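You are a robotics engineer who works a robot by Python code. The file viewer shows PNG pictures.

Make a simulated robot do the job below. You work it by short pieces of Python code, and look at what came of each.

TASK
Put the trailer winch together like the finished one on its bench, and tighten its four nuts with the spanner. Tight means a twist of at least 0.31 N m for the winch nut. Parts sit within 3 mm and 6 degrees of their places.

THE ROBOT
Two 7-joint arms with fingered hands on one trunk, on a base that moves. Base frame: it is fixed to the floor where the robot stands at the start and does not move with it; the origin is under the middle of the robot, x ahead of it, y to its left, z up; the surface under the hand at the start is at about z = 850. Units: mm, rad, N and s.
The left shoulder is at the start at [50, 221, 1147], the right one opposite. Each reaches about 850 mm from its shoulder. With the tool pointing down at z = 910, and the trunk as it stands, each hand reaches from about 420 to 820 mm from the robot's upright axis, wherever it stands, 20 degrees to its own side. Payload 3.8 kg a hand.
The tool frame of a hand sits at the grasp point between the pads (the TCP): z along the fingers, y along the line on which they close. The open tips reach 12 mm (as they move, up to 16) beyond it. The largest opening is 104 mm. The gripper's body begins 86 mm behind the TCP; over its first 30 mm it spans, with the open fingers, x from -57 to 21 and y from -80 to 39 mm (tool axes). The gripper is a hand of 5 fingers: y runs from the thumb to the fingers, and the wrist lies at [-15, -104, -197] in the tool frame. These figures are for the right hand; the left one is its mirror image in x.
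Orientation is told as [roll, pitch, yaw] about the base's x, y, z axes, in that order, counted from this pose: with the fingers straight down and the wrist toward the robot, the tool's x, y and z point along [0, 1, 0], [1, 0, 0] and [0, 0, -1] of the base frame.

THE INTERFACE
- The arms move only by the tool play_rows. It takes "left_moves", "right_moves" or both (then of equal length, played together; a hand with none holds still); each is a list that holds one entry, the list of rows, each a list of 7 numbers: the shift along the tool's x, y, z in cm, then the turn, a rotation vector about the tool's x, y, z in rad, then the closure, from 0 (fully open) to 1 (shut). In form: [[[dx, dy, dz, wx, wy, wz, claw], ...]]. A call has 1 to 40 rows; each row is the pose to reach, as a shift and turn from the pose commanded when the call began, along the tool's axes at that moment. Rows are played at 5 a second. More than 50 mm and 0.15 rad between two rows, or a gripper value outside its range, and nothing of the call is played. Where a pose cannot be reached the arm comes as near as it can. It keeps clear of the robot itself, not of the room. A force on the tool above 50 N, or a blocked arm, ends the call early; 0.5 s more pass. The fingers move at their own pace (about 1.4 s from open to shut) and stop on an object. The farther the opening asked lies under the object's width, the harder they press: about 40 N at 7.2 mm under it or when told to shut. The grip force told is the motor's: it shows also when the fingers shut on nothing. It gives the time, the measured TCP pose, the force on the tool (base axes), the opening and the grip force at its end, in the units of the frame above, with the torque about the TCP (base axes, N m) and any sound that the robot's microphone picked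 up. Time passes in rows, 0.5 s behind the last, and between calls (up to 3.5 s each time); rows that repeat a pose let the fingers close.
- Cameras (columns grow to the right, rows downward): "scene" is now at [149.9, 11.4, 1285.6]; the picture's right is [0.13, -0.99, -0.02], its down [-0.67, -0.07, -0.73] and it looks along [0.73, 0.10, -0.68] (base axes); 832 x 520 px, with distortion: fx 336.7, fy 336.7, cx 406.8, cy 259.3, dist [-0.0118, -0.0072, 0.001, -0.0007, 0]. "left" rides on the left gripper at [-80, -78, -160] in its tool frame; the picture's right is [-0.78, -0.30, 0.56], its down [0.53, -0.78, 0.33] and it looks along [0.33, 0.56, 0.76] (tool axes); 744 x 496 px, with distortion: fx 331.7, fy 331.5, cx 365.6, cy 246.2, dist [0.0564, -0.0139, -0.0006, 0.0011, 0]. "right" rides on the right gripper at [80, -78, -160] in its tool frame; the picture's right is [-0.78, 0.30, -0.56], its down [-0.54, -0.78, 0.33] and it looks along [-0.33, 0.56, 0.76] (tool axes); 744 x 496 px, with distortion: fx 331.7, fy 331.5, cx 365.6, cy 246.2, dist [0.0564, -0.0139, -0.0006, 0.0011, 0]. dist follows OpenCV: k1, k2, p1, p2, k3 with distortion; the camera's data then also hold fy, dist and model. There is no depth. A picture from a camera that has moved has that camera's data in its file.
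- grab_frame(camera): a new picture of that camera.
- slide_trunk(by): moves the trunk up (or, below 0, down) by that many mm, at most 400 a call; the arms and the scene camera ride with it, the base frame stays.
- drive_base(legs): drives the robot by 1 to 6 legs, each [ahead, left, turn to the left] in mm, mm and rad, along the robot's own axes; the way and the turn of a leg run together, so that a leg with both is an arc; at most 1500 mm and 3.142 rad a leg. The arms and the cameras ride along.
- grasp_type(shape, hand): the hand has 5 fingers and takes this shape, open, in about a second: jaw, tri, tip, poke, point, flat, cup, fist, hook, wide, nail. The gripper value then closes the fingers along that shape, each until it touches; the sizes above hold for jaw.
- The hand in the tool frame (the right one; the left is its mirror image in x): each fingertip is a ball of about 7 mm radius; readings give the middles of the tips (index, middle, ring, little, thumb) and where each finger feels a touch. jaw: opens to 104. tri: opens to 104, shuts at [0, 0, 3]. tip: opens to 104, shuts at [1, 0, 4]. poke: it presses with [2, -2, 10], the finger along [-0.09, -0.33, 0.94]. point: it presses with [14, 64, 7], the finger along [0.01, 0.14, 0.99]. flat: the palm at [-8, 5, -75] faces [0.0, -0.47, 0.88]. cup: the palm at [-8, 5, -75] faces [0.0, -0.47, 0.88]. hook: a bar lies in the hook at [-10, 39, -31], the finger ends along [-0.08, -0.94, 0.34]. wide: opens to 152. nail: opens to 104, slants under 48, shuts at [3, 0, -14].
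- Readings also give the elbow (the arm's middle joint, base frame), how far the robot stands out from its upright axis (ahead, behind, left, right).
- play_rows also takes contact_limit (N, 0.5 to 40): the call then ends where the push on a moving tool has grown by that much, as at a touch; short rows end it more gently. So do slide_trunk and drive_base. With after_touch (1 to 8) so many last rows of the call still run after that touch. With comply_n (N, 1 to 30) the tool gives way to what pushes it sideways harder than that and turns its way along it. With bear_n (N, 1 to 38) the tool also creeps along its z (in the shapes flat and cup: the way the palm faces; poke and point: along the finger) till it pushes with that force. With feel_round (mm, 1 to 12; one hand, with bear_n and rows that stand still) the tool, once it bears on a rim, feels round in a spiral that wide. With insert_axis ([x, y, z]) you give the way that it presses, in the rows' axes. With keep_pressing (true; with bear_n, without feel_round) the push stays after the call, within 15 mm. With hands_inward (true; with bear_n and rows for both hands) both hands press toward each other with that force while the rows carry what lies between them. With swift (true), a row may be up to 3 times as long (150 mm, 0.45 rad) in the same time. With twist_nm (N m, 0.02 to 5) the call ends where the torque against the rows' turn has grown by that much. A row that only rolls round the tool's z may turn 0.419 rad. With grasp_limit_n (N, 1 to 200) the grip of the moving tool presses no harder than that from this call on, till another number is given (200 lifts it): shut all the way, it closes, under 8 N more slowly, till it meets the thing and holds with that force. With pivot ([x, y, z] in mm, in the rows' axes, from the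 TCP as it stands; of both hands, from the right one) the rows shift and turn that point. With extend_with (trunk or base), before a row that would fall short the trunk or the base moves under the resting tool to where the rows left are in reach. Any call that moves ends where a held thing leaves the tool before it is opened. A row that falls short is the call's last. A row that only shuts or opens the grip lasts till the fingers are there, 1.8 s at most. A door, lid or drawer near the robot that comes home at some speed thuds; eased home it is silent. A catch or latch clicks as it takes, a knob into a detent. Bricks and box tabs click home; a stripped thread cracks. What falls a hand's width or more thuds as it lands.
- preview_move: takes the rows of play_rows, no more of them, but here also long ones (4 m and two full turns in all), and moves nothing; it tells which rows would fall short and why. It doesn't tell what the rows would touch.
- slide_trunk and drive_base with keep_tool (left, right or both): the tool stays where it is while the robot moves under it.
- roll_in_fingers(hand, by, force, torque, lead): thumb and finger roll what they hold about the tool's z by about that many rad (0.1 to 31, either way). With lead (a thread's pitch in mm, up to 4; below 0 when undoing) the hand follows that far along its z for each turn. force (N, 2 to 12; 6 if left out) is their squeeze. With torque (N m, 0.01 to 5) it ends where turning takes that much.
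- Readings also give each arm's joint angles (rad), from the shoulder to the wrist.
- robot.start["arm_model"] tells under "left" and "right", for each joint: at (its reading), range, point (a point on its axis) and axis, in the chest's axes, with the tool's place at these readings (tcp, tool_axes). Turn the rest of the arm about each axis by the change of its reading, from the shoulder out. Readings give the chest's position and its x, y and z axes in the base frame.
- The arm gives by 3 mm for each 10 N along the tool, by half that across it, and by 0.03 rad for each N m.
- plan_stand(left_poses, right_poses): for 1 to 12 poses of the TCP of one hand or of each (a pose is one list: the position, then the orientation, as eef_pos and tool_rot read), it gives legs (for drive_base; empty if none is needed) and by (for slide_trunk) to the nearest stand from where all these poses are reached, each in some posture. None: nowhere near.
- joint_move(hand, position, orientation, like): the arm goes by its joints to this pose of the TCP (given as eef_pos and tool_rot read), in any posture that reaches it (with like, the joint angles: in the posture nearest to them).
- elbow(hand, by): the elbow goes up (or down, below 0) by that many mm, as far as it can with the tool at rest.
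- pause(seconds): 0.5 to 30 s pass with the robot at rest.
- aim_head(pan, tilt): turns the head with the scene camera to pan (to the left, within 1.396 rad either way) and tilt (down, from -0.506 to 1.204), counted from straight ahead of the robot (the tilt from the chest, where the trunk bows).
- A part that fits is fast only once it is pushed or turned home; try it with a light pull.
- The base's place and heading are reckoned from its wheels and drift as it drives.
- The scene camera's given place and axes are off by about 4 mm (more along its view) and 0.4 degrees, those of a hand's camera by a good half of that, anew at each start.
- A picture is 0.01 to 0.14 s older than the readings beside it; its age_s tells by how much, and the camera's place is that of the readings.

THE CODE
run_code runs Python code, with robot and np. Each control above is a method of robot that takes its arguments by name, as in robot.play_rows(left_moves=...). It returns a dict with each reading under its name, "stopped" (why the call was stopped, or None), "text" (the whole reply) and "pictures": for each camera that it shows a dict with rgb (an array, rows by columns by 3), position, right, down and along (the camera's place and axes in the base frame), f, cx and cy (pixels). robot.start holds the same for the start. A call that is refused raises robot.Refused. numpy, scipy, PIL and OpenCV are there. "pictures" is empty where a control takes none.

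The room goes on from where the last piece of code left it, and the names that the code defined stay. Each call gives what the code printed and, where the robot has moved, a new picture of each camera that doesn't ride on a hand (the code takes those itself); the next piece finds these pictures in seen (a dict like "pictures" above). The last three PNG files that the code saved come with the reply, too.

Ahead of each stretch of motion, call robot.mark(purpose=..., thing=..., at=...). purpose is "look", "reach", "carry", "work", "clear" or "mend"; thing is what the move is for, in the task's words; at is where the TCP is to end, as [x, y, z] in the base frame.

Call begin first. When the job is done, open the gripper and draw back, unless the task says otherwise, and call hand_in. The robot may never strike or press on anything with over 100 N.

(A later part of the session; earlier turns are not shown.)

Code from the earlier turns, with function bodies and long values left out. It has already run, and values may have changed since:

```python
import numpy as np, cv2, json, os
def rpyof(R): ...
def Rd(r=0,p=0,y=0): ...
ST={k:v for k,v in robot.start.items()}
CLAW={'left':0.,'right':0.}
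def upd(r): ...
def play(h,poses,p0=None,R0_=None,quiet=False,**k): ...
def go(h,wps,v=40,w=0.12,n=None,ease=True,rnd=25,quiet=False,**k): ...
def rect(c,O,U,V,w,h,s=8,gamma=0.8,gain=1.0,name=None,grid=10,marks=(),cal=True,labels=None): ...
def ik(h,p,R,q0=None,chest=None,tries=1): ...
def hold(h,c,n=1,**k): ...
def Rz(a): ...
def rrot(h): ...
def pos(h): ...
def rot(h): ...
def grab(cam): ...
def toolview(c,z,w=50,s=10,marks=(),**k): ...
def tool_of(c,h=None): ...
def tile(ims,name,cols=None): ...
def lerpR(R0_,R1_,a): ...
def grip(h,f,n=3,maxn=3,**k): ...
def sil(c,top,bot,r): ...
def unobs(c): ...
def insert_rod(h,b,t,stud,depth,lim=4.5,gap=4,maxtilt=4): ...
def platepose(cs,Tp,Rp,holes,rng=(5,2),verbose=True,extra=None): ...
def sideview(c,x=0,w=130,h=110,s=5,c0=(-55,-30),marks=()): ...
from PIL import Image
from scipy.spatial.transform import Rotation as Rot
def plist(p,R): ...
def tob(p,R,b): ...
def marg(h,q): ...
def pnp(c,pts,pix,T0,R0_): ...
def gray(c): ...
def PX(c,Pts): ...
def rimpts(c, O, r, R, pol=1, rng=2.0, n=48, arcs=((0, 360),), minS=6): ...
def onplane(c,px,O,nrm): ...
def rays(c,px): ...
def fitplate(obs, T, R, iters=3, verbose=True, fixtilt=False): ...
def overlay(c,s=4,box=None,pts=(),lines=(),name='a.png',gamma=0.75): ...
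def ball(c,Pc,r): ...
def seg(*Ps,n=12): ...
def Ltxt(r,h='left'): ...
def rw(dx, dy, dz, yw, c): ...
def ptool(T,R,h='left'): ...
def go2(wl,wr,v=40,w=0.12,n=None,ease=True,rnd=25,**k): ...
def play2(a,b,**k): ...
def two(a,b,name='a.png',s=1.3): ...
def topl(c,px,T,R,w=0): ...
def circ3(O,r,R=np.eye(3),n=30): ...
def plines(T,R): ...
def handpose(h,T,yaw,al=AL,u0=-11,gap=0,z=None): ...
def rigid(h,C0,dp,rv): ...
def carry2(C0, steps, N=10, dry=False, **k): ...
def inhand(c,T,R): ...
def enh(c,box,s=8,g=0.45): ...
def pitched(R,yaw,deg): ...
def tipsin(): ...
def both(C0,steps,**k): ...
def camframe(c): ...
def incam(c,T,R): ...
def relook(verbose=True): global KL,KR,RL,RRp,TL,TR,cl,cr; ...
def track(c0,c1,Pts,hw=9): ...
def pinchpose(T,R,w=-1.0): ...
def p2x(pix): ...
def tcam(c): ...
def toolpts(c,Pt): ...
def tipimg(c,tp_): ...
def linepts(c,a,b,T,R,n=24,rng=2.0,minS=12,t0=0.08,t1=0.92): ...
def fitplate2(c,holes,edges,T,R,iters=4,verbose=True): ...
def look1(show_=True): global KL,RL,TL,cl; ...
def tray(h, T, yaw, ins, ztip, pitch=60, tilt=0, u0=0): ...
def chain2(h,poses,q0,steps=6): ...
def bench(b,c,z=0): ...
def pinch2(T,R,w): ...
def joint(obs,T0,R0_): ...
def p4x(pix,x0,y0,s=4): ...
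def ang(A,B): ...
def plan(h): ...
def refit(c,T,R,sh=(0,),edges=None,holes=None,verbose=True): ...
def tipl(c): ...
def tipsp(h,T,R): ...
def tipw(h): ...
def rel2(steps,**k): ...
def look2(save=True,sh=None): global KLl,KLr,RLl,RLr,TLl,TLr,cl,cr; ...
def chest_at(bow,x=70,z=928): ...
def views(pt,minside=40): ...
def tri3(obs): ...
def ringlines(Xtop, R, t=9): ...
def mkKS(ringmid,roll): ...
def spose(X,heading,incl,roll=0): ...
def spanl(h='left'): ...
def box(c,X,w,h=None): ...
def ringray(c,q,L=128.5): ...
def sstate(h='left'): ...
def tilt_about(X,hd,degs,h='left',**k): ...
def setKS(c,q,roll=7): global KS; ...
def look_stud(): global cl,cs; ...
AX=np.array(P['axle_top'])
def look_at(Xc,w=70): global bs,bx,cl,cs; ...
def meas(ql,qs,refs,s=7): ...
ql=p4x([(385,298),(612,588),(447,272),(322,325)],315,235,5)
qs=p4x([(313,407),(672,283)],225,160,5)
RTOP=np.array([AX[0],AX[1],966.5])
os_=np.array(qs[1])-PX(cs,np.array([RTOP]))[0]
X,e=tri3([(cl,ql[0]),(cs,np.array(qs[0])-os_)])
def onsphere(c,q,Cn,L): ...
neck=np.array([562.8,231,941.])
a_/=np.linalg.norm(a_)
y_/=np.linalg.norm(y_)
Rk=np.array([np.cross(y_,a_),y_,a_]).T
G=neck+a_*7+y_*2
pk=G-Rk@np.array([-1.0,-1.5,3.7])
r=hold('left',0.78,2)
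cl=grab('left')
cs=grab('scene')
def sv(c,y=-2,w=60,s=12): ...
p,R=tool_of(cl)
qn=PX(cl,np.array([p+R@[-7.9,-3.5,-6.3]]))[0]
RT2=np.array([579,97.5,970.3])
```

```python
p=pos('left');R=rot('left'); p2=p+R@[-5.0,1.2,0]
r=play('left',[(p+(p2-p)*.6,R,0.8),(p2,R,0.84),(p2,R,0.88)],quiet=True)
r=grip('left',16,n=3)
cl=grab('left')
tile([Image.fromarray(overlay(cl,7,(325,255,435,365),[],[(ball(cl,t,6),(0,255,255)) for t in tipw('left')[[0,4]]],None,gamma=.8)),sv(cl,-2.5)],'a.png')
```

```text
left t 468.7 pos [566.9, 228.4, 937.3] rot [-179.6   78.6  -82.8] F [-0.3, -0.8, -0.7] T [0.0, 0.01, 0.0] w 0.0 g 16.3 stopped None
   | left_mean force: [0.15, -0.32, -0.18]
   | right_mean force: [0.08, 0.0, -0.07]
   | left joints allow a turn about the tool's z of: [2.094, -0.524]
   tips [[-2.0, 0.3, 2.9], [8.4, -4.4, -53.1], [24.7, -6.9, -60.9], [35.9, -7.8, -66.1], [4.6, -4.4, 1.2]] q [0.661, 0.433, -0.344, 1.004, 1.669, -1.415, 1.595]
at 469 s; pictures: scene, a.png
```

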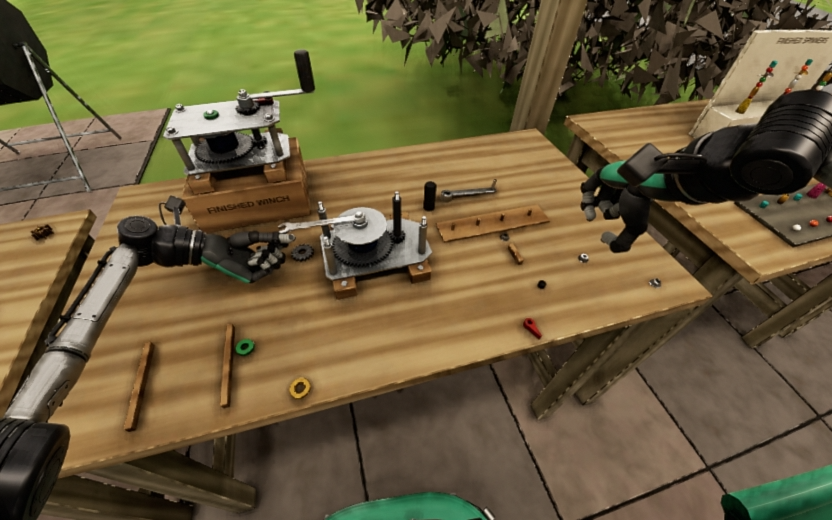

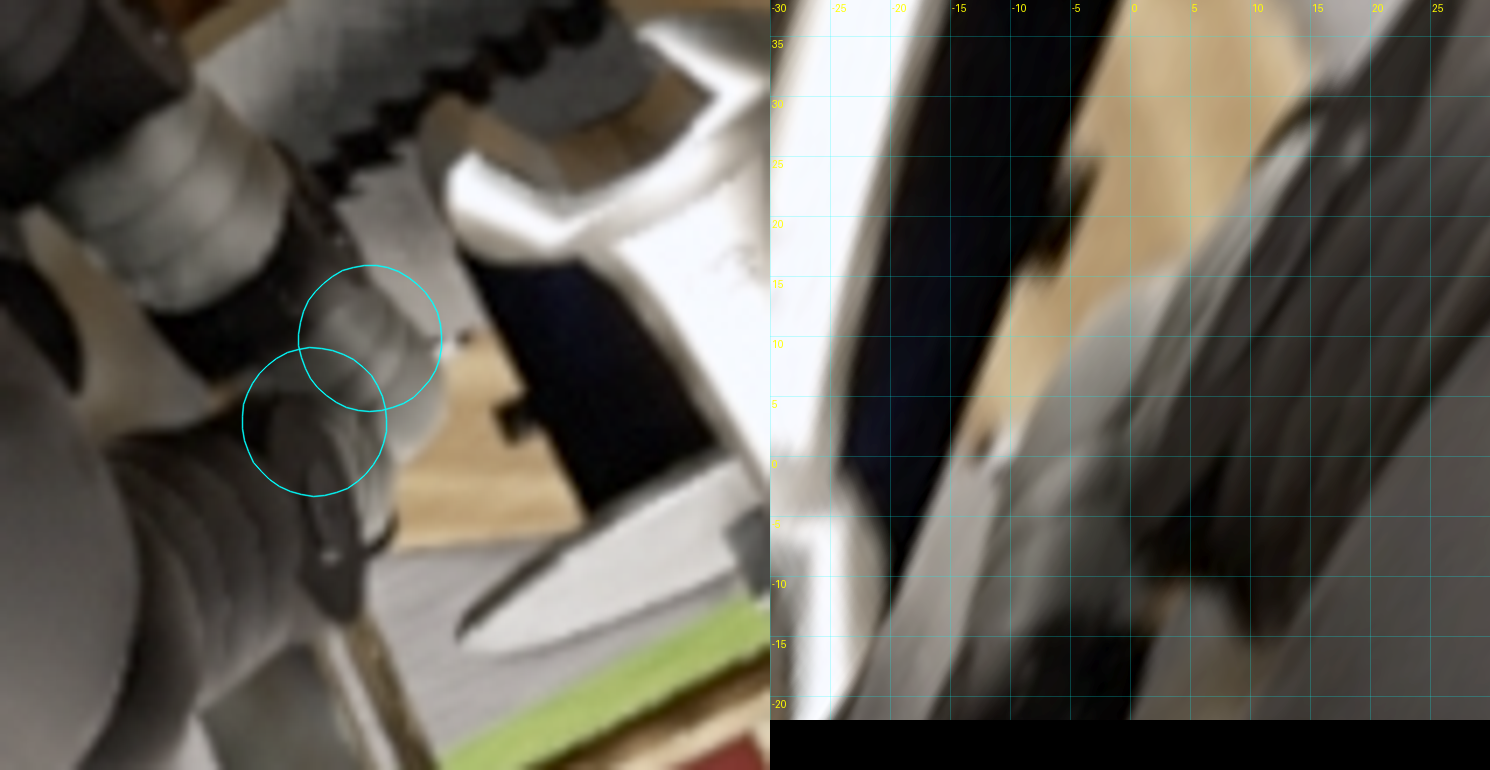

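```python
upd(robot.grasp_type(shape='tri',hand='left')); CLAW['left']=0
cl=grab('left'); cs=grab('scene')
tile([Image.fromarray(overlay(cl,6,(355,235,485,385),[([RT2],(255,0,0))],[],None,gamma=.8)),Image.fromarray(overlay(cs,6,(245,170,395,290),[],[],None,gamma=.8))],'a.png')
```

```text
at 470 s; pictures: scene, a.png
```

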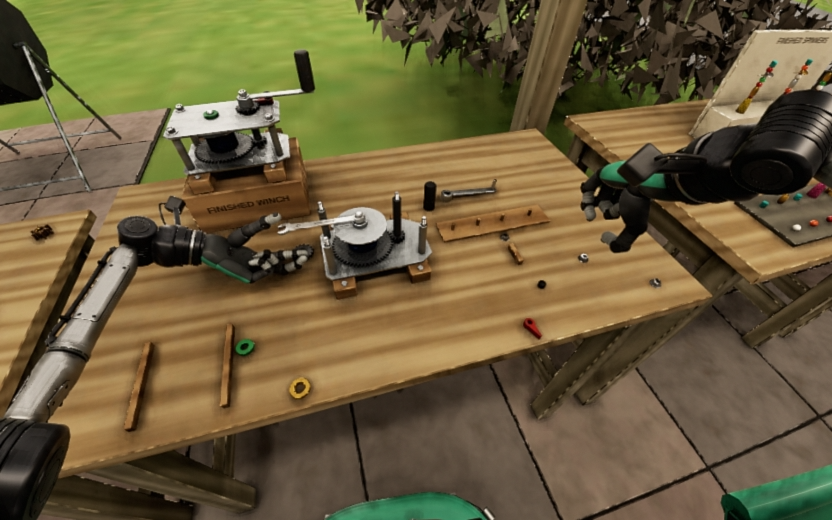

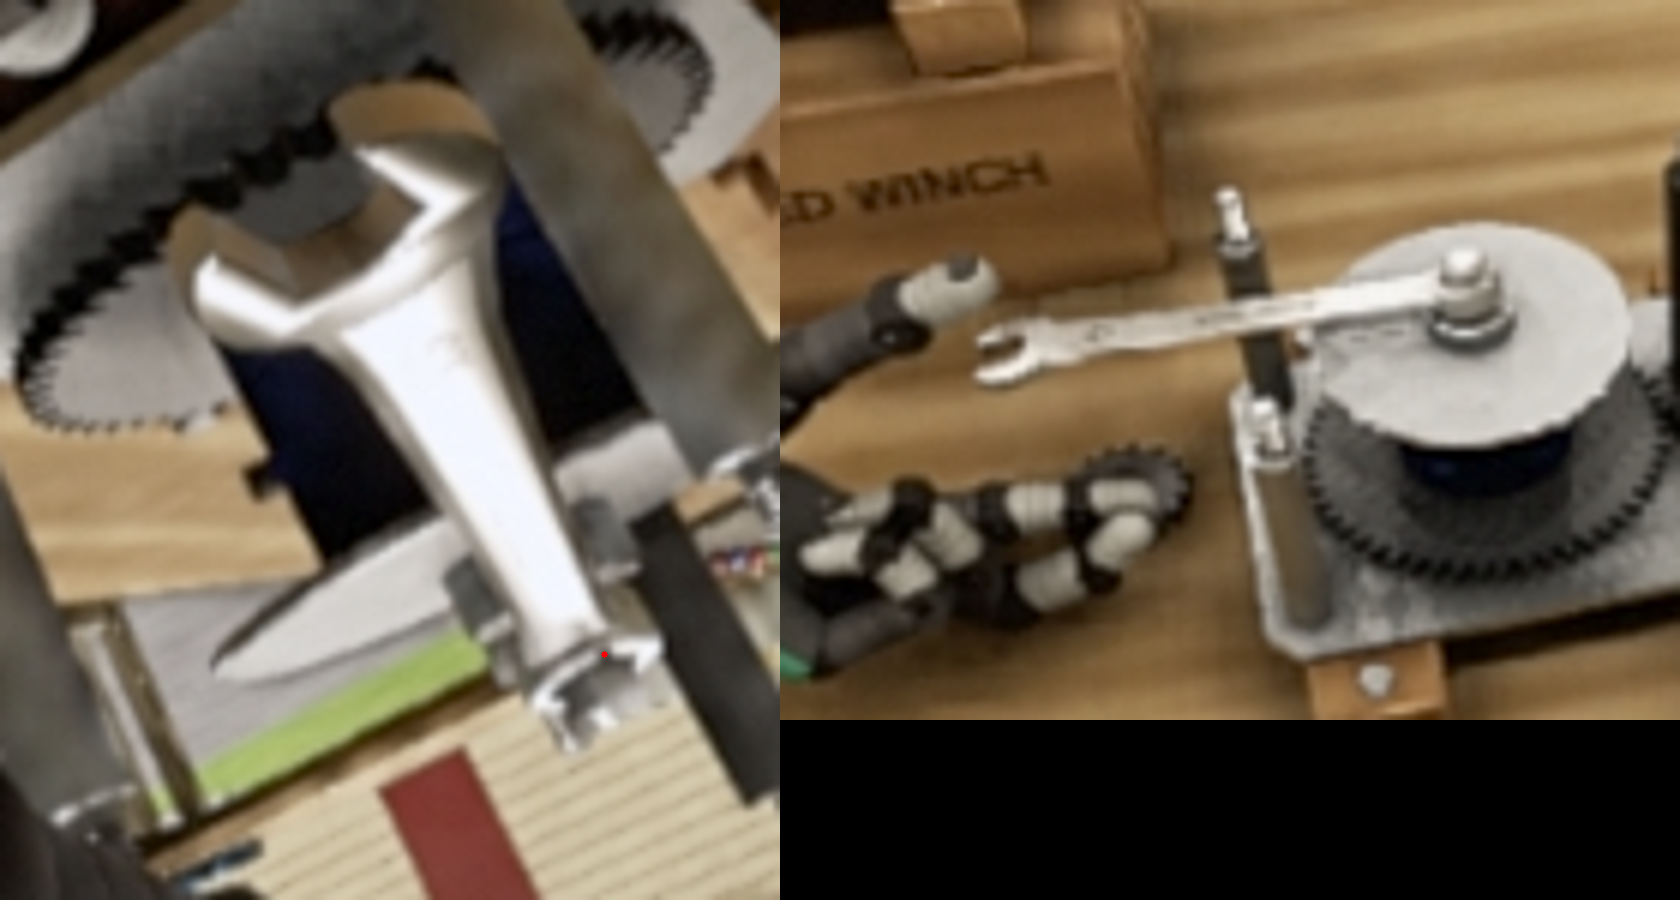

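```python
ql=p4x([(402,300),(595,678)],355,235,6); qs=p4x([(280,342),(685,285)],245,170,6)
RT2=onsphere(cl,ql[1],np.array([AX[0],AX[1]-300,968.]),300.0); print('ring in cam frame',RT2)
os_=np.array(qs[1])-PX(cs,np.array([RT2]))[0]; print(os_)
X,e=tri3([(cl,ql[0]),(cs,np.array(qs[0])-os_)]); print('neck tri',X.round(1),e,np.linalg.norm(X-RT2).round(1))
for L in(136,137.5,139): print(L,onsphere(cl,ql[0],RT2,L).round(1))
```

```text
ring in cam frame [576.2   97.42 972.65]
[-0.93  4.7 ]
neck tri [599.1 226.5 942.8] [2.2, 2.2] 134.4
136 [597.7 228.  941.5]
137.5 [598.  229.7 941.9]
139 [598.2 231.3 942.3]
at 470 s; pictures: none, as the robot has not moved
```

```python
def kR(heading,incl):
    h=np.radians(heading); i=np.radians(incl)
    a=np.array([np.cos(h)*np.cos(i),np.sin(h)*np.cos(i),-np.sin(i)]); y=np.array([-np.cos(h)*np.sin(i),-np.sin(h)*np.sin(i),-np.cos(i)])
    return np.array([np.cross(y,a),y,a]).T
neck=np.array([598,229,941.7]); Rs_=kR(-99.4,-11.5); Rk=kR(-86,-11.5)
G=neck+Rs_[:,2]*8.5+Rs_[:,1]*2; pk=G-Rk@np.array([-0.7,-1.5,3.7]); print(pk)
r=go('left',[(pos('left')+(pk-pos('left'))*.8,Rk,0.3),(pk,Rk,0.75)],n=7,grasp_limit_n=4)
r=hold('left',0.8,2,quiet=True)
r=grip('left',4,n=3)
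cl=grab('left')
tile([Image.fromarray(overlay(cl,7,(325,255,435,365),[],[(ball(cl,t,6),(0,255,255)) for t in tipw('left')[[0,1,4]]],None,gamma=.8)),sv(cl,-3.5)],'a.png')
```

```text
[595.64 223.66 939.23]
left t 473.5 pos [594.9, 222.3, 939.2] rot [180.   78.4 -86.2] F [0.1, 0.4, -0.3] T [-0.01, 0.03, -0.01] w 31.1 g 0.0 stopped None
   | left joints allow a turn about the tool's z of: [1.92, -0.175]
left t 476.3 pos [595.5, 223.5, 938.7] rot [179.6  78.4 -86.3] F [0.0, 0.4, 1.0] T [0.01, -0.01, 0.01] w 0.0 g 3.1 stopped None
   | left_mean force: [0.04, 0.17, -0.31]
   | left_touch: [[-9.3, 2.1, 4.4], [5.8, 0.7, 4.2], -, -, [-1.3, -2.9, 3.4]]
   | right_mean force: [0.06, 0.0, -0.09]
   | left joints allow a turn about the tool's z of: [1.92, -0.175]
   tips [[-9.6, 6.9, 4.2], [7.4, 5.4, 4.2], [24.7, -7.5, -59.8], [36.4, -7.1, -66.4], [-1.1, -8.6, 3.1]] q [0.874, 0.337, -0.386, 0.656, 1.646, -1.489, 1.449]
at 476 s; pictures: scene, a.png
```

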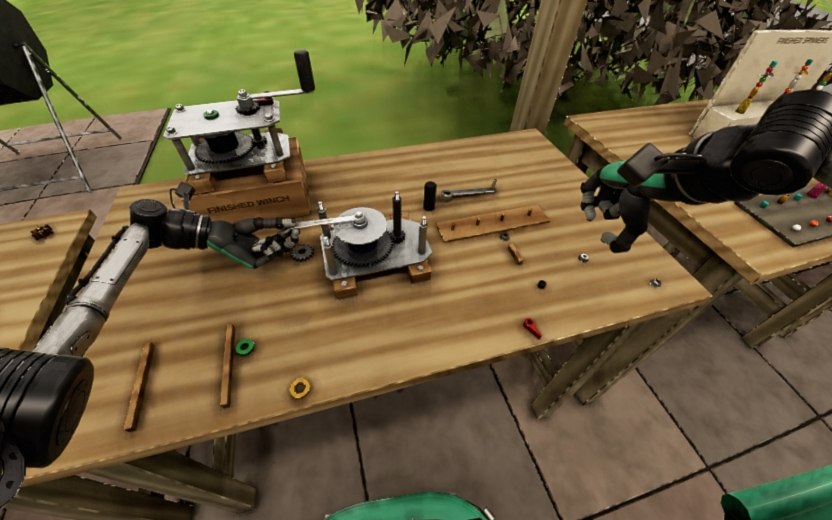

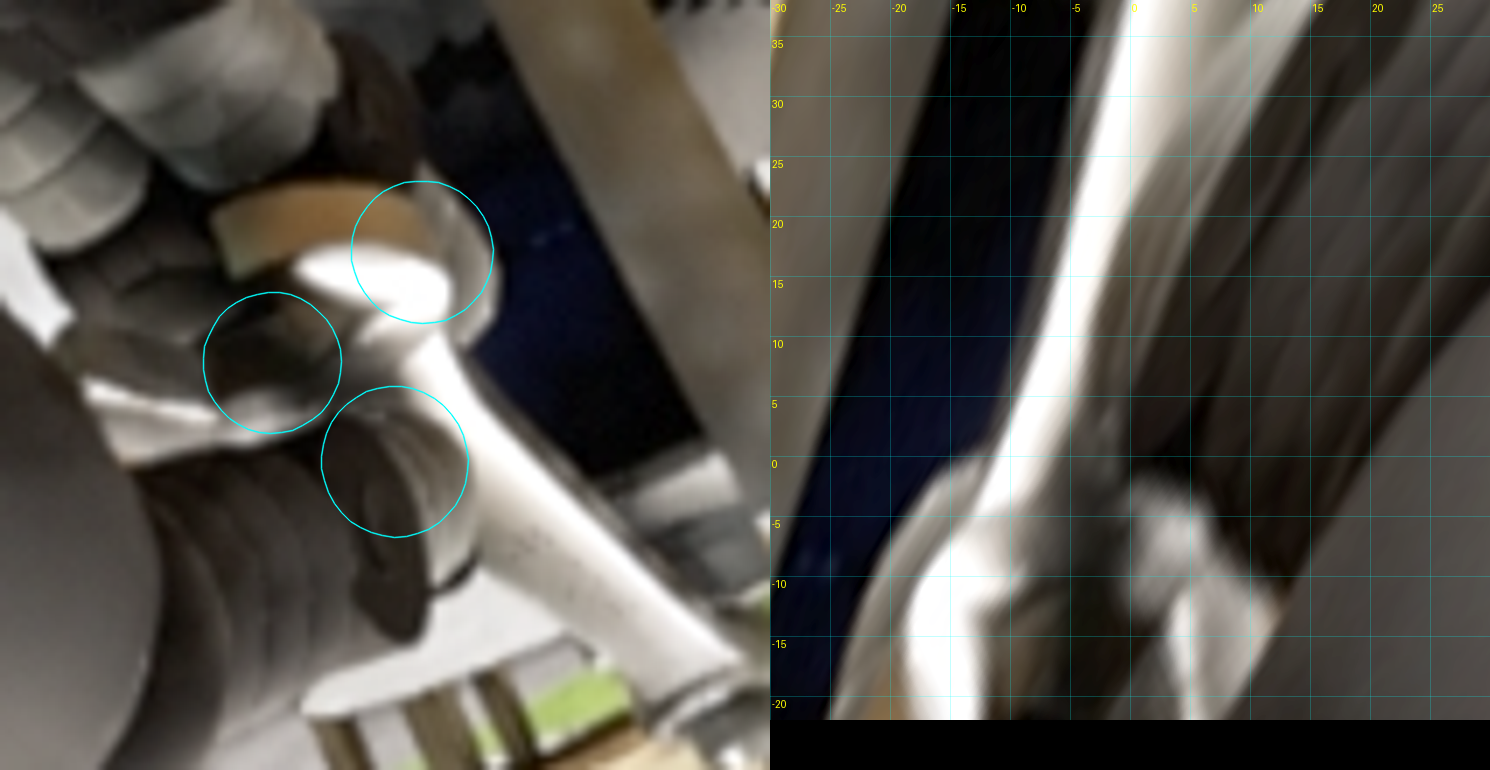

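```python
p=pos('left');R=rot('left'); Cx=np.array([576.5,97.4,p[2]]); G=p+R@[0,0,4]
poses=[(Cx+Rz(np.radians(a))@(G-Cx)-R@[0,0,4],R,1) for a in (1.5,4.5,8,11,12.8,13.3)]
r=play('left',poses,contact_limit=8); print(r['left_fingertips'])
r=grip('left',14,n=3)
cl=grab('left')
tile([Image.fromarray(overlay(cl,5,(335,255,475,395),[],[],None,gamma=.8)),sv(cl,-3.5)],'a.png')
```

```text
left t 478.1 pos [567.9, 225.6, 938.3] rot [179.8  78.6 -86.2] F [0.1, -1.2, -0.3] T [0.02, 0.02, 0.06] w 0.0 g 3.1 stopped None
   | left_touch: [[-9.0, 1.0, 4.6], [5.3, 0.8, 4.1], -, -, [-0.6, -2.0, 3.4]]
   | left joints allow a turn about the tool's z of: [2.094, -0.349]
[[-9.6, 6.9, 4.2], [7.4, 5.4, 4.2], [24.9, -5.9, -59.9], [36.4, -7.1, -66.4], [-1.1, -8.6, 3.1]]
left t 479.1 pos [567.8, 225.6, 938.3] rot [179.7  78.4 -86.4] F [-1.3, -0.1, -0.3] T [-0.03, 0.02, 0.03] w 0.0 g 11.2 stopped None
   | left_mean force: [0.29, -0.71, -0.27]
   | left_touch: [[-9.2, 2.1, 5.2], [5.2, 2.6, 2.0], -, -, [-1.3, -2.3, 2.3]]
   | right_mean force: [-0.2, 0.01, -0.2]
   | left joints allow a turn about the tool's z of: [2.094, -0.349]
   tips [[-8.9, 6.5, 4.9], [8.8, 3.2, 2.7], [25.4, -5.1, -64.3], [37.0, -4.2, -70.1], [-1.3, -7.1, 2.7]] q [0.71, 0.41, -0.353, 0.93, 1.663, -1.47, 1.553]
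at 479 s; pictures: scene, a.png
```

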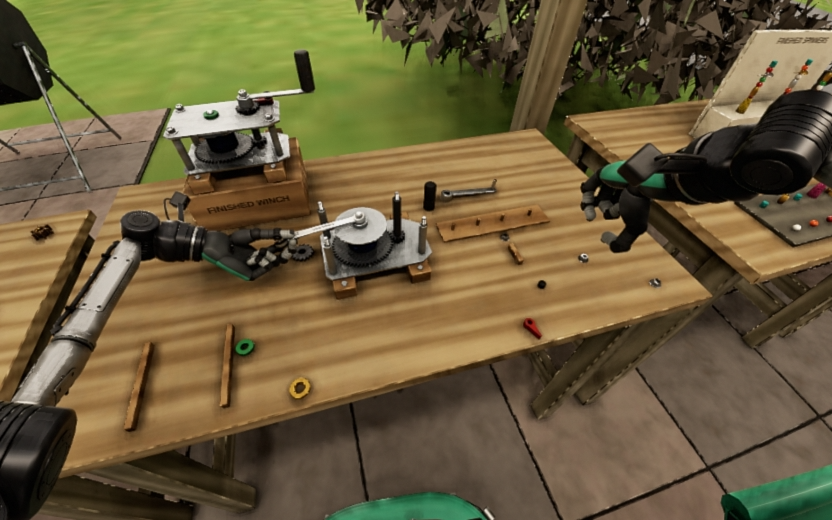

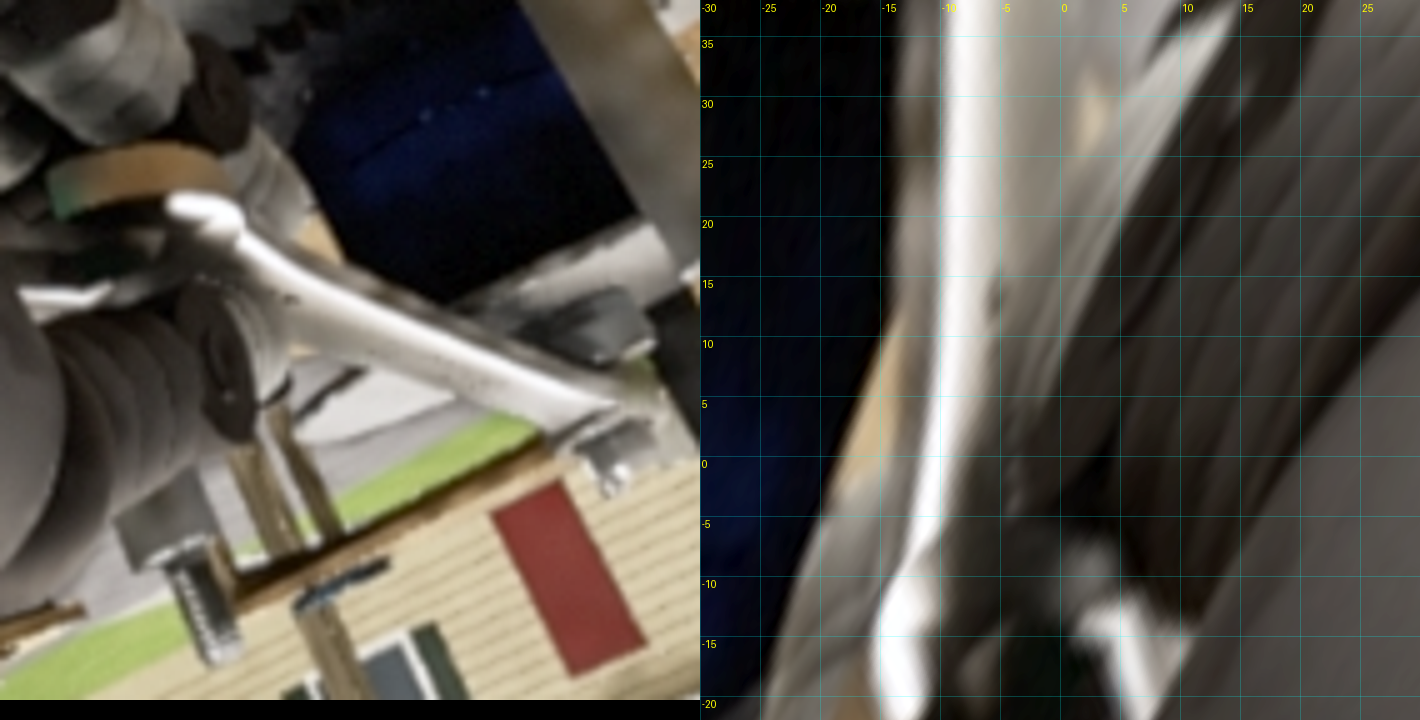

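```python
p=pos('left');R=rot('left'); p2=p+R@[-2.2,0.3,-5.5]
r=play('left',[(p,R,0.84),(p,R,0.84),(p+(p2-p)*.5,R,0.84),(p2,R,0.84),(p2,R,0.84)],grasp_limit_n=4)
cl=grab('left')
tile([Image.fromarray(overlay(cl,7,(325,255,435,365),[],[(ball(cl,t,6),(0,255,255)) for t in tipw('left')[[0,1,4]]],None,gamma=.8)),sv(cl,-3.5)],'b.png')
r=grip('left',4,n=3)
cl=grab('left')
tile([Image.fromarray(overlay(cl,5,(335,255,475,395),[],[],None,gamma=.8)),sv(cl,-3.5)],'a.png')
```

```text
left t 481.2 pos [567.6, 230.3, 937.7] rot [179.9  78.4 -86.1] F [1.2, -0.3, 0.1] T [0.0, -0.04, 0.0] w 15.6 g 0.1 stopped None
   | left joints allow a turn about the tool's z of: [2.094, -0.349]
left t 482.6 pos [567.6, 230.3, 937.5] rot [179.8  78.4 -86.3] F [0.9, -1.3, -0.4] T [0.02, 0.04, 0.0] w 0.2 g 4.3 stopped None
   | left_mean force: [0.25, -0.01, -0.12]
   | left_touch: [[-7.9, 1.8, 4.2], [5.9, 2.0, 4.3], -, -, [-1.7, -2.2, 1.0]]
   | right_mean force: [0.08, 0.05, 0.0]
   | left joints allow a turn about the tool's z of: [2.094, -0.349]
   tips [[-9.1, 8.2, 3.5], [9.3, 5.7, 4.1], [25.2, -6.5, -60.8], [35.8, -8.3, -65.8], [-0.6, -8.6, 3.2]] q [0.723, 0.41, -0.351, 0.902, 1.665, -1.478, 1.536]
at 483 s; pictures: scene, b.png, a.png
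```

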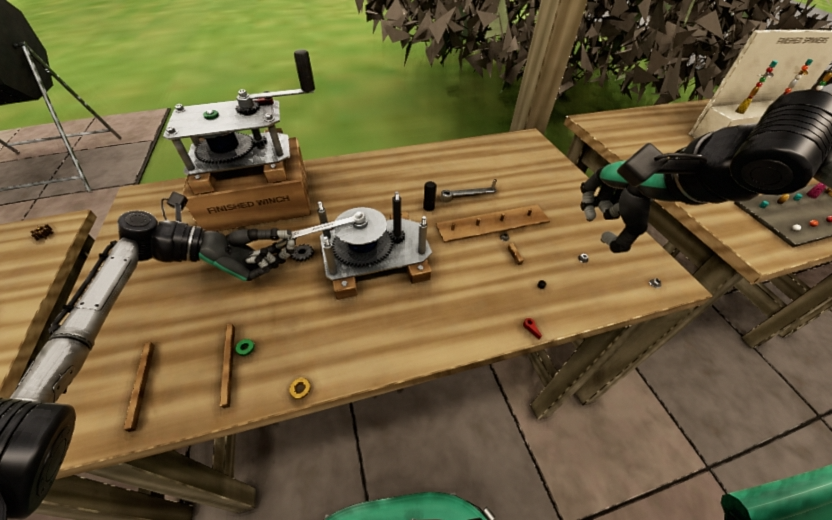

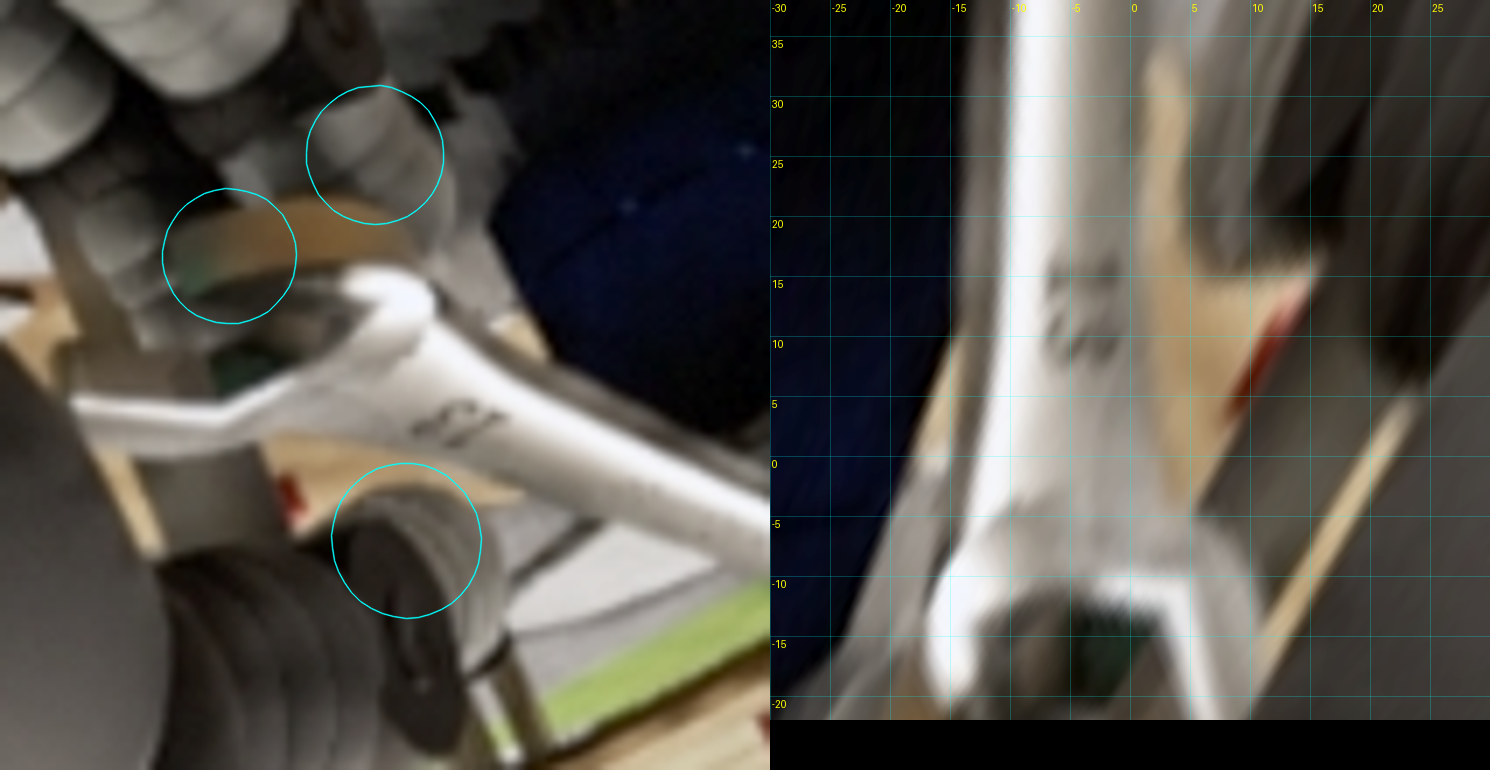

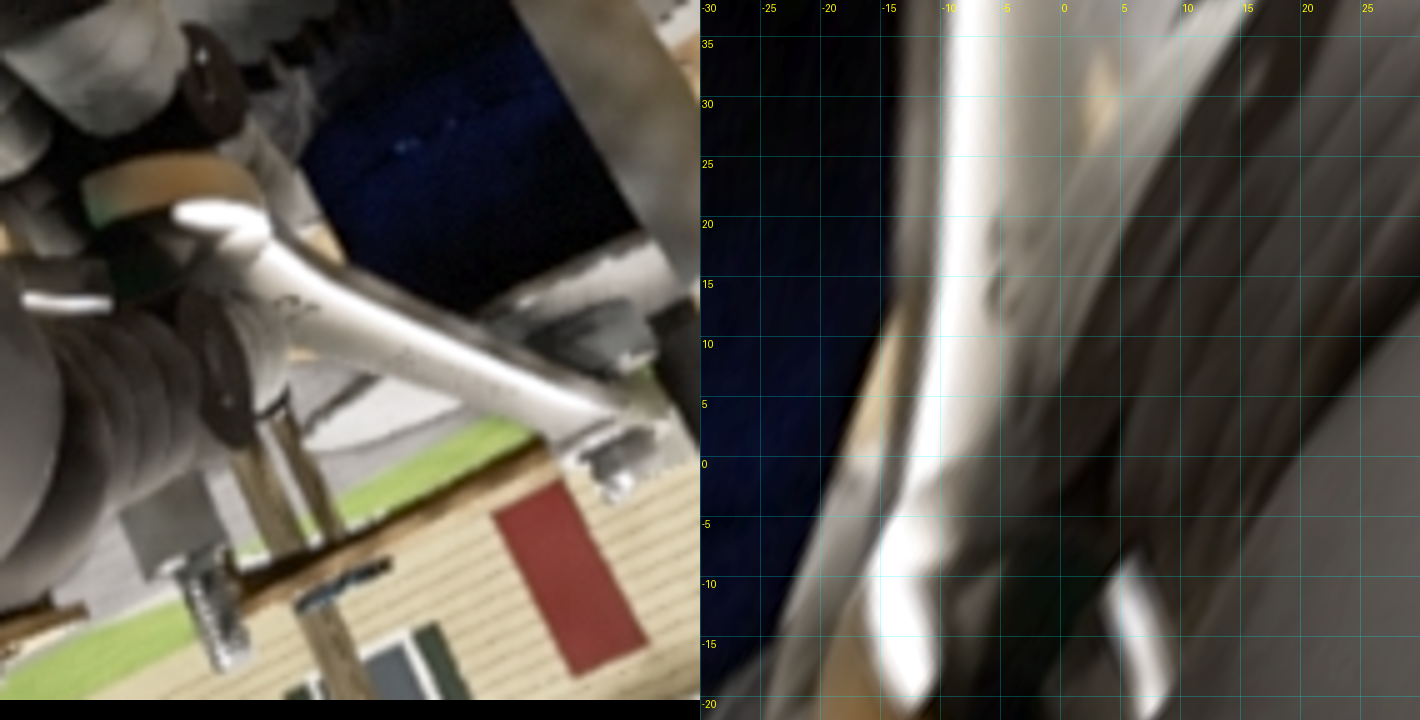

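```python
p=pos('left');R=rot('left'); p2=p+R@[-2.6,0,0]
r=play('left',[(p,R,0.85),(p,R,0.85),(p2,R,0.85),(p2,R,0.85),(p2,R,0.85)],grasp_limit_n=4); print(R.T@(pos('left')-p))
cl=grab('left')
tile([Image.fromarray(overlay(cl,7,(325,255,435,365),[],[(ball(cl,t,6),(0,255,255)) for t in tipw('left')[[0,1,4]]],None,gamma=.8)),sv(cl,-2)],'b.png')
r=grip('left',4,n=3)
```

```text
left t 484.8 pos [571.5, 229.6, 937.8] rot [179.8  78.4 -86.2] F [0.5, -1.5, 0.6] T [0.01, 0.03, -0.02] w 16.8 g 0.0 stopped None
   | left_mean force: [0.13, 0.34, 0.18]
   | right_mean force: [-0.38, 0.22, -0.01]
   | left joints allow a turn about the tool's z of: [2.094, -0.349]
[-3.84 -0.1   1.  ]
left t 487.0 pos [571.0, 229.5, 937.2] rot [179.8  78.6 -86.2] F [0.3, -0.2, -0.3] T [0.0, -0.02, -0.02] w 1.1 g 3.1 stopped None
   | left_mean force: [-0.19, 0.28, 0.16]
   | left_touch: [[-8.6, 1.8, 3.6], [6.0, 1.5, 3.6], -, -, [0.1, -3.1, 1.1]]
   | right_mean force: [-0.13, -0.18, 0.23]
   | left joints allow a turn about the tool's z of: [2.094, -0.349]
   tips [[-8.9, 7.9, 4.3], [8.5, 7.3, 3.8], [25.2, -5.8, -61.0], [36.7, -6.7, -67.3], [-0.5, -9.5, 2.7]] q [0.738, 0.403, -0.354, 0.878, 1.662, -1.48, 1.527]
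at 487 s; pictures: scene, b.png
```

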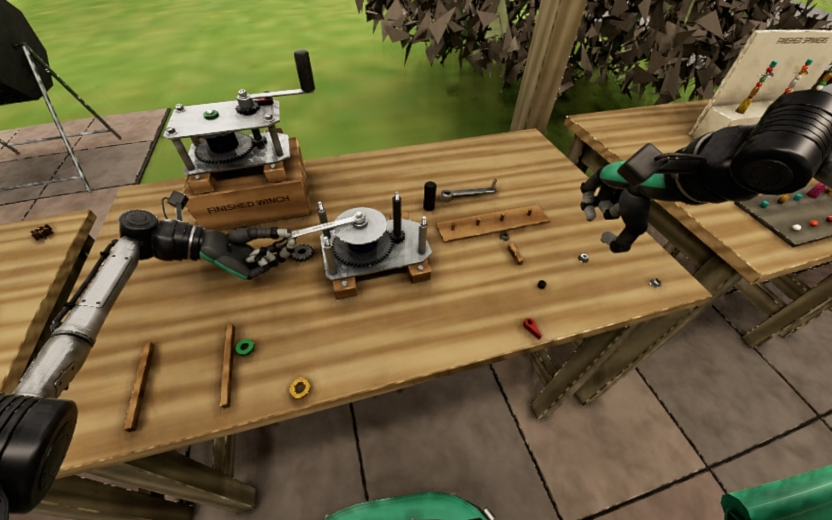

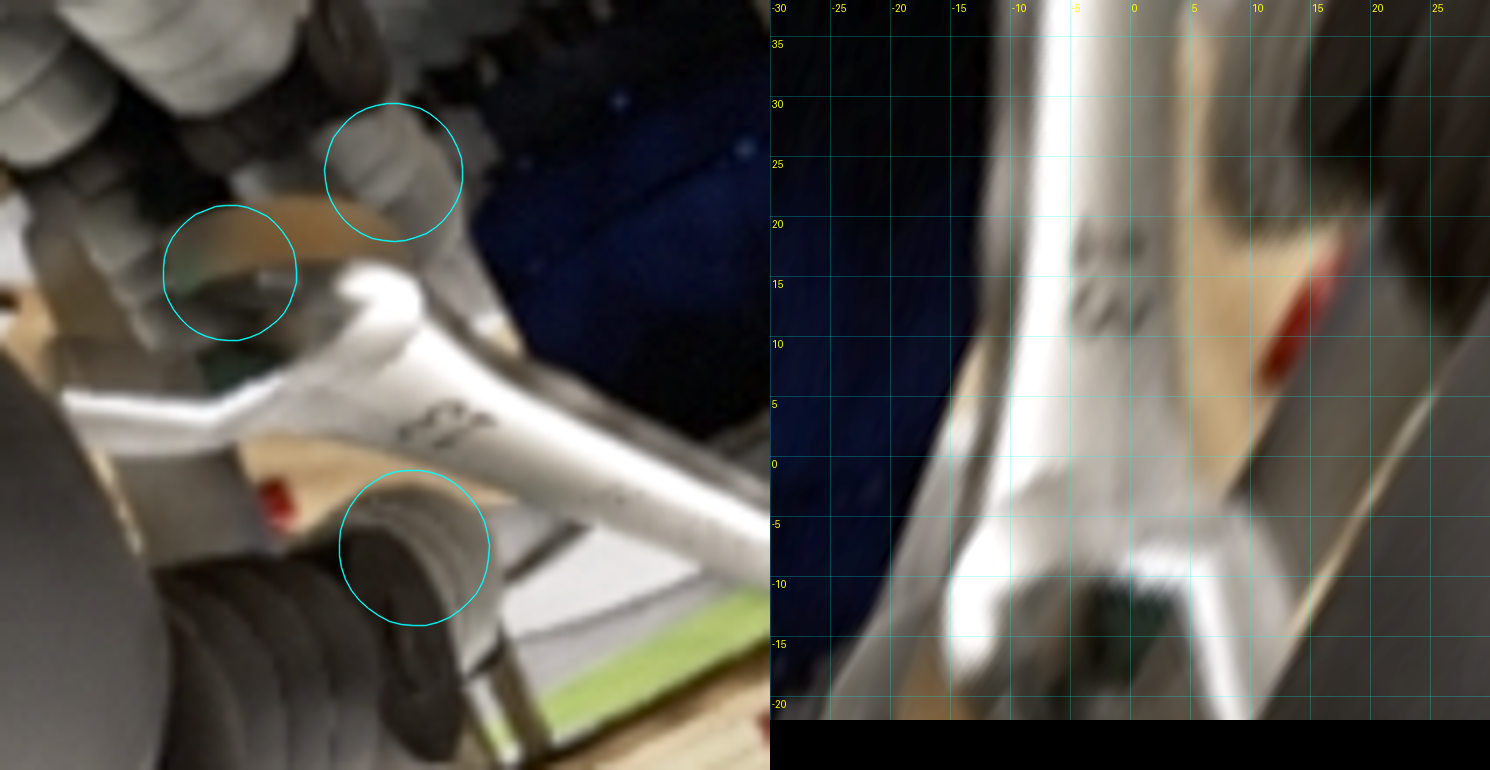

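```python
r=hold('left',1,3,grasp_limit_n=11,quiet=True)
p=pos('left');R=rot('left')
r=play('left',[(p+[0,dy,z],R,1) for z,dy in((2,.2),(6,.6),(11,1),(16,1),(22,1),(28,1),(35,1),(43,1),(50,1),(55,1))],contact_limit=5); print(r['left_fingertips'])
cl=grab('left'); cs=grab('scene')
tile([Image.fromarray(overlay(cl,5,(335,255,475,395),[],[],None,gamma=.8)),Image.fromarray(overlay(cs,5,(245,150,385,290),[],[],None,gamma=.8))],'a.png')
```

```text
left t 490.7 pos [572.0, 232.3, 991.5] rot [179.9  78.6 -86.1] F [-0.8, 0.3, -0.7] T [0.07, 0.01, -0.05] w 0.6 g 11.0 stopped None
   | left_touch: [[-9.3, 3.7, 4.1], [6.6, 1.1, 3.5], -, -, [-1.1, -3.3, 1.0]]
   | left joints allow a turn about the tool's z of: [2.443, -0.524]
[[-8.6, 8.1, 3.9], [8.9, 5.9, 3.7], [24.6, -3.7, -64.7], [36.8, -6.7, -69.1], [-0.6, -7.9, 2.9]]
at 491 s; pictures: scene, a.png
```

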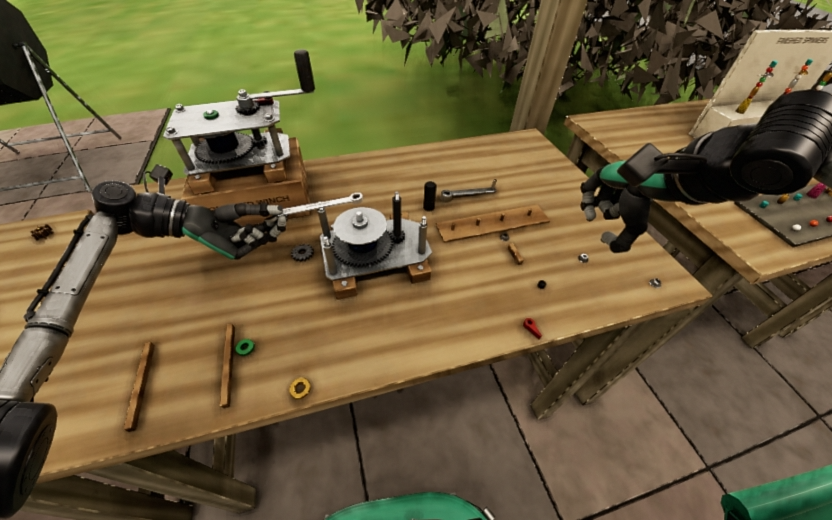

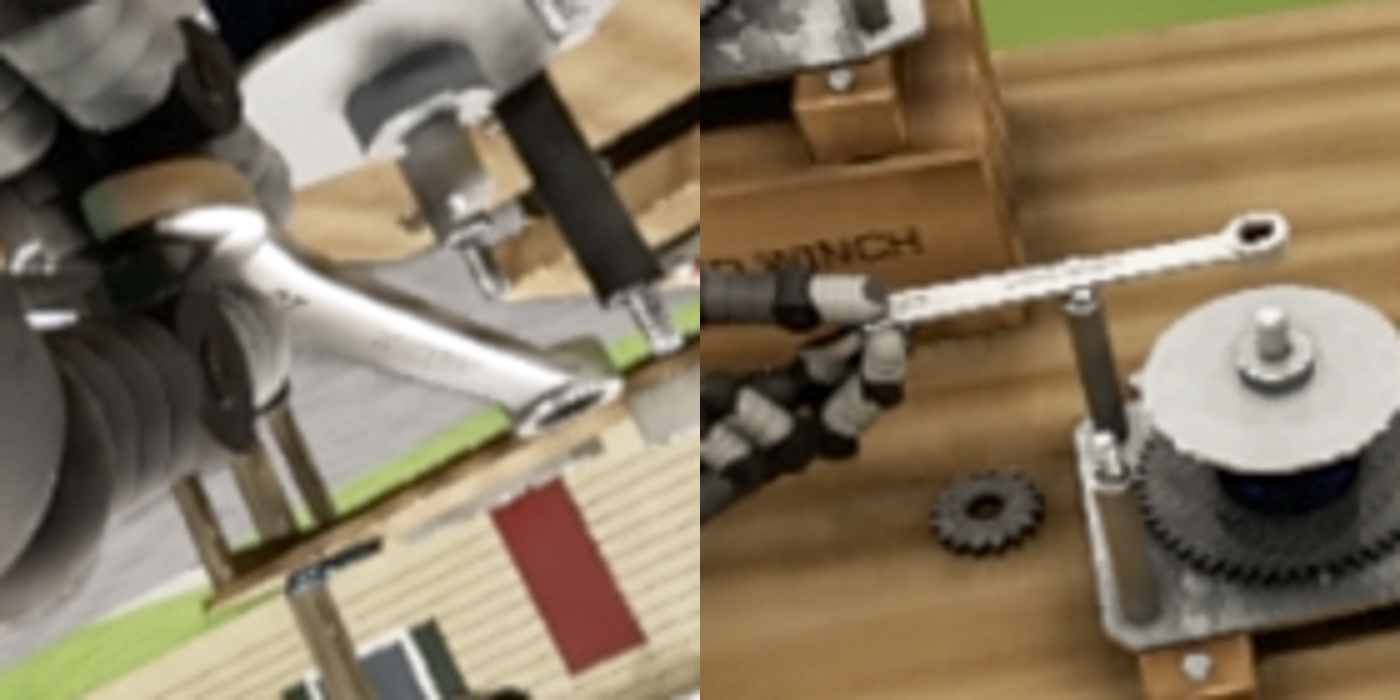

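```python
setKS(cl,p4x([(567,405)],335,255,5)[0],roll=-6)
bx0,by0=ST['robot x, y, heading'][:2]
rows=[]
for y in (380,330,280,230,180,130,80):
    s=''
    for x in (80,130,180,230,280,330,380,430):
        r=robot.plan_stand(left_poses=[[bx0+x,by0+y,95,0,np.radians(28),1.57]])
        s+=' #' if r['legs']==[] else (' .' if r['legs'] is not None else ' x')
    print(y,s)
print(ST['left_fingertips'])
```

```text
KS [  6.   7. 132.]
380  . . . . . . . x
330  # # # . . . . x
280  . . # # . . . x
230  . . . # # . . x
180  . . . . . . . x
130  . . . . . . . .
80  . . . . . . . .
[[-8.6, 8.1, 3.9], [8.9, 5.9, 3.7], [24.6, -3.7, -64.7], [36.8, -6.7, -69.1], [-0.6, -7.9, 2.9]]
at 491 s; pictures: scene
```

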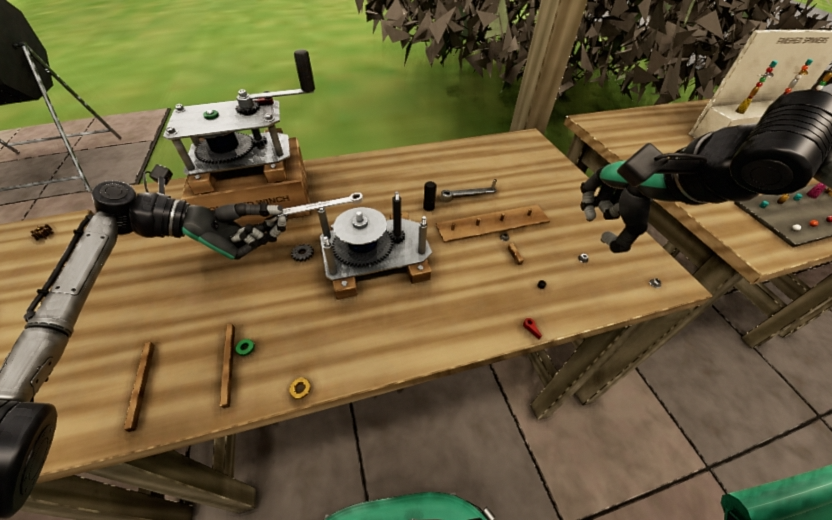

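```python
def chest_rel(z):
    bow=np.interp(z,[928,1152,1254,1384],[27,8.1,2.8,0]); x=np.interp(z,[928,1152,1254,1384],[93,12.5,-16,-40])
    return (np.array([x,0,z]),Rot.from_euler('y',bow,degrees=True).as_matrix())
def chain3(h,poses,q0,steps=8):
    q=np.array(q0); out=[]; p0,R0,z0=poses[0]
    for p,R,z in poses[1:]:
        em=0;mm=9
        for t in np.linspace(0,1,steps+1)[1:]:
            e,q=ik(h,p0+(p-p0)*t,lerpR(R0,R,t),q,chest=chest_rel(z0+(z-z0)*t)); em=max(em,e); mm=min(mm,marg(h,q))
        print(np.round(p),np.degrees(rpyof(R)).round(),z,'err',round(em,1),round(e,1),'marg',round(mm,2),q.round(2)); p0,R0,z0=p,R,z
    return q
A=lambda *a:np.array(a,float)
B0=A(*ST['robot x, y, heading'][:2],0); q0=ST['left_joint angles']
start=[(pos('left')-B0,rot('left'),1248),(A(450,330,1000),Rd(0,45,60),1248),(A(450,330,680),Rd(0,45,60),928)]
print('option yaw 144')
q=chain3('left',start+[(A(330,300,300),Rd(0,45,110),928),(A(245,235,125),Rd(0,45,144),928),(A(245,235,74),Rd(0,45,144),928),(A(420,110,320),Rd(0,20,144),928),(A(400,300,450),Rd(0,20,60),928),(A(400,300,450),Rd(0,20,-64),928),(A(400,300,900),Rd(0,20,-64),1380),(A(400,300,1190),Rd(0,20,-64),1380),(A(450,100,945),Rd(0,40,-64),1380)],q0)
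print('option yaw -161')
q=chain3('left',start+[(A(360,320,420),Rd(0,40,-60),928),(A(245,250,125),Rd(0,45,-161),928),(A(245,250,74),Rd(0,45,-161),928),(A(440,315,320),Rd(0,20,-161),928),(A(400,300,450),Rd(0,20,-64),928),(A(400,300,900),Rd(0,20,-64),1380),(A(400,300,1190),Rd(0,20,-64),1380),(A(450,100,945),Rd(0,40,-64),1380)],q0)
```

```text
option yaw 144
[ 450.  330. 1000.] [ 0. 45. 60.] 1248 err 0.0 0.0 marg 0.3 [ 1.03  1.15 -0.9   1.58  1.48 -1.71  1.41]
[450. 330. 680.] [ 0. 45. 60.] 928 err 0.0 0.0 marg 0.3 [ 1.13  1.54 -0.7   2.01  1.67 -1.55  1.5 ]
[330. 300. 300.] [ -0.  45. 110.] 928 err 0.0 0.0 marg 0.34 [ 0.54  1.2  -1.18  1.72  0.82 -0.56  2.66]
[245. 235. 125.] [  0.  45. 144.] 928 err 0.0 0.0 marg 0.29 [ 0.09  0.3  -0.4   0.97  0.34 -0.39  2.7 ]
[245. 235.  74.] [  0.  45. 144.] 928 err 3.8 3.8 marg 0.16 [ 0.47  0.12 -0.56  0.19  1.63 -0.11  1.47]
[420. 110. 320.] [  0.  20. 144.] 928 err 107.3 102.0 marg 0.0 [ 1.19 -0.32  0.71  0.03 -1.09 -1.27  2.98]
[400. 300. 450.] [ 0. 20. 60.] 928 err 234.9 234.9 marg 0.0 [ 1.42  0.17  2.12  0.03 -2.24 -1.21  0.9 ]
[400. 300. 450.] [  0.  20. -64.] 928 err 236.5 199.1 marg 0.0 [ 1.39  0.32  1.35  0.03 -0.78 -1.38 -1.67]
[400. 300. 900.] [  0.  20. -64.] 1380 err 186.1 108.1 marg 0.0 [ 1.03  0.23  1.3   0.03 -0.82 -1.24 -1.55]
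[ 400.  300. 1190.] [  0.  20. -64.] 1380 err 165.9 165.9 marg 0.0 [ 1.61  0.25  1.52  0.03 -1.23 -1.87 -1.35]
[450. 100. 945.] [  0.  40. -64.] 1380 err 164.0 54.8 marg 0.0 [ 1.16 -0.31  1.65  0.03 -1.82 -1.32 -0.8 ]
option yaw -161
[ 450.  330. 1000.] [ 0. 45. 60.] 1248 err 0.0 0.0 marg 0.3 [ 1.03  1.15 -0.9   1.58  1.48 -1.71  1.41]
[450. 330. 680.] [ 0. 45. 60.] 928 err 0.0 0.0 marg 0.3 [ 1.13  1.54 -0.7   2.01  1.67 -1.55  1.5 ]
[360. 320. 420.] [ -0.  40. -60.] 928 err 0.0 0.0 marg 0.49 [ 0.86  1.22 -1.13  1.99  0.9  -1.17 -0.2 ]
[245. 250. 125.] [   0.   45. -161.] 928 err 0.0 0.0 marg 0.56 [ 0.67  0.5  -1.75  0.98 -0.04 -0.52 -1.05]
[245. 250.  74.] [   0.   45. -161.] 928 err 3.0 3.0 marg 0.16 [ 0.58  0.09 -1.71  0.19 -0.18 -0.15 -0.92]
[440. 315. 320.] [   0.   20. -161.] 928 err 0.0 0.0 marg 0.56 [ 1.42  0.9  -1.86  1.4   1.53 -0.94 -2.31]
[400. 300. 450.] [  0.  20. -64.] 928 err 0.0 0.0 marg 0.49 [ 1.48  1.39 -1.75  2.03  1.25 -0.71 -0.43]
[400. 300. 900.] [  0.  20. -64.] 1380 err 0.0 0.0 marg 0.55 [ 1.21  1.03 -1.86  1.53  1.61 -0.73 -0.69]
[ 400.  300. 1190.] [  0.  20. -64.] 1380 err 0.0 0.0 marg 0.64 [ 1.69  1.28 -1.62  1.87  1.77 -1.37 -0.54]
[450. 100. 945.] [  0.  40. -64.] 1380 err 0.0 0.0 marg 0.65 [ 1.31  0.3  -1.85  1.15  1.47 -1.2  -0.21]
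at 491 s; pictures: none, as the robot has not moved
```

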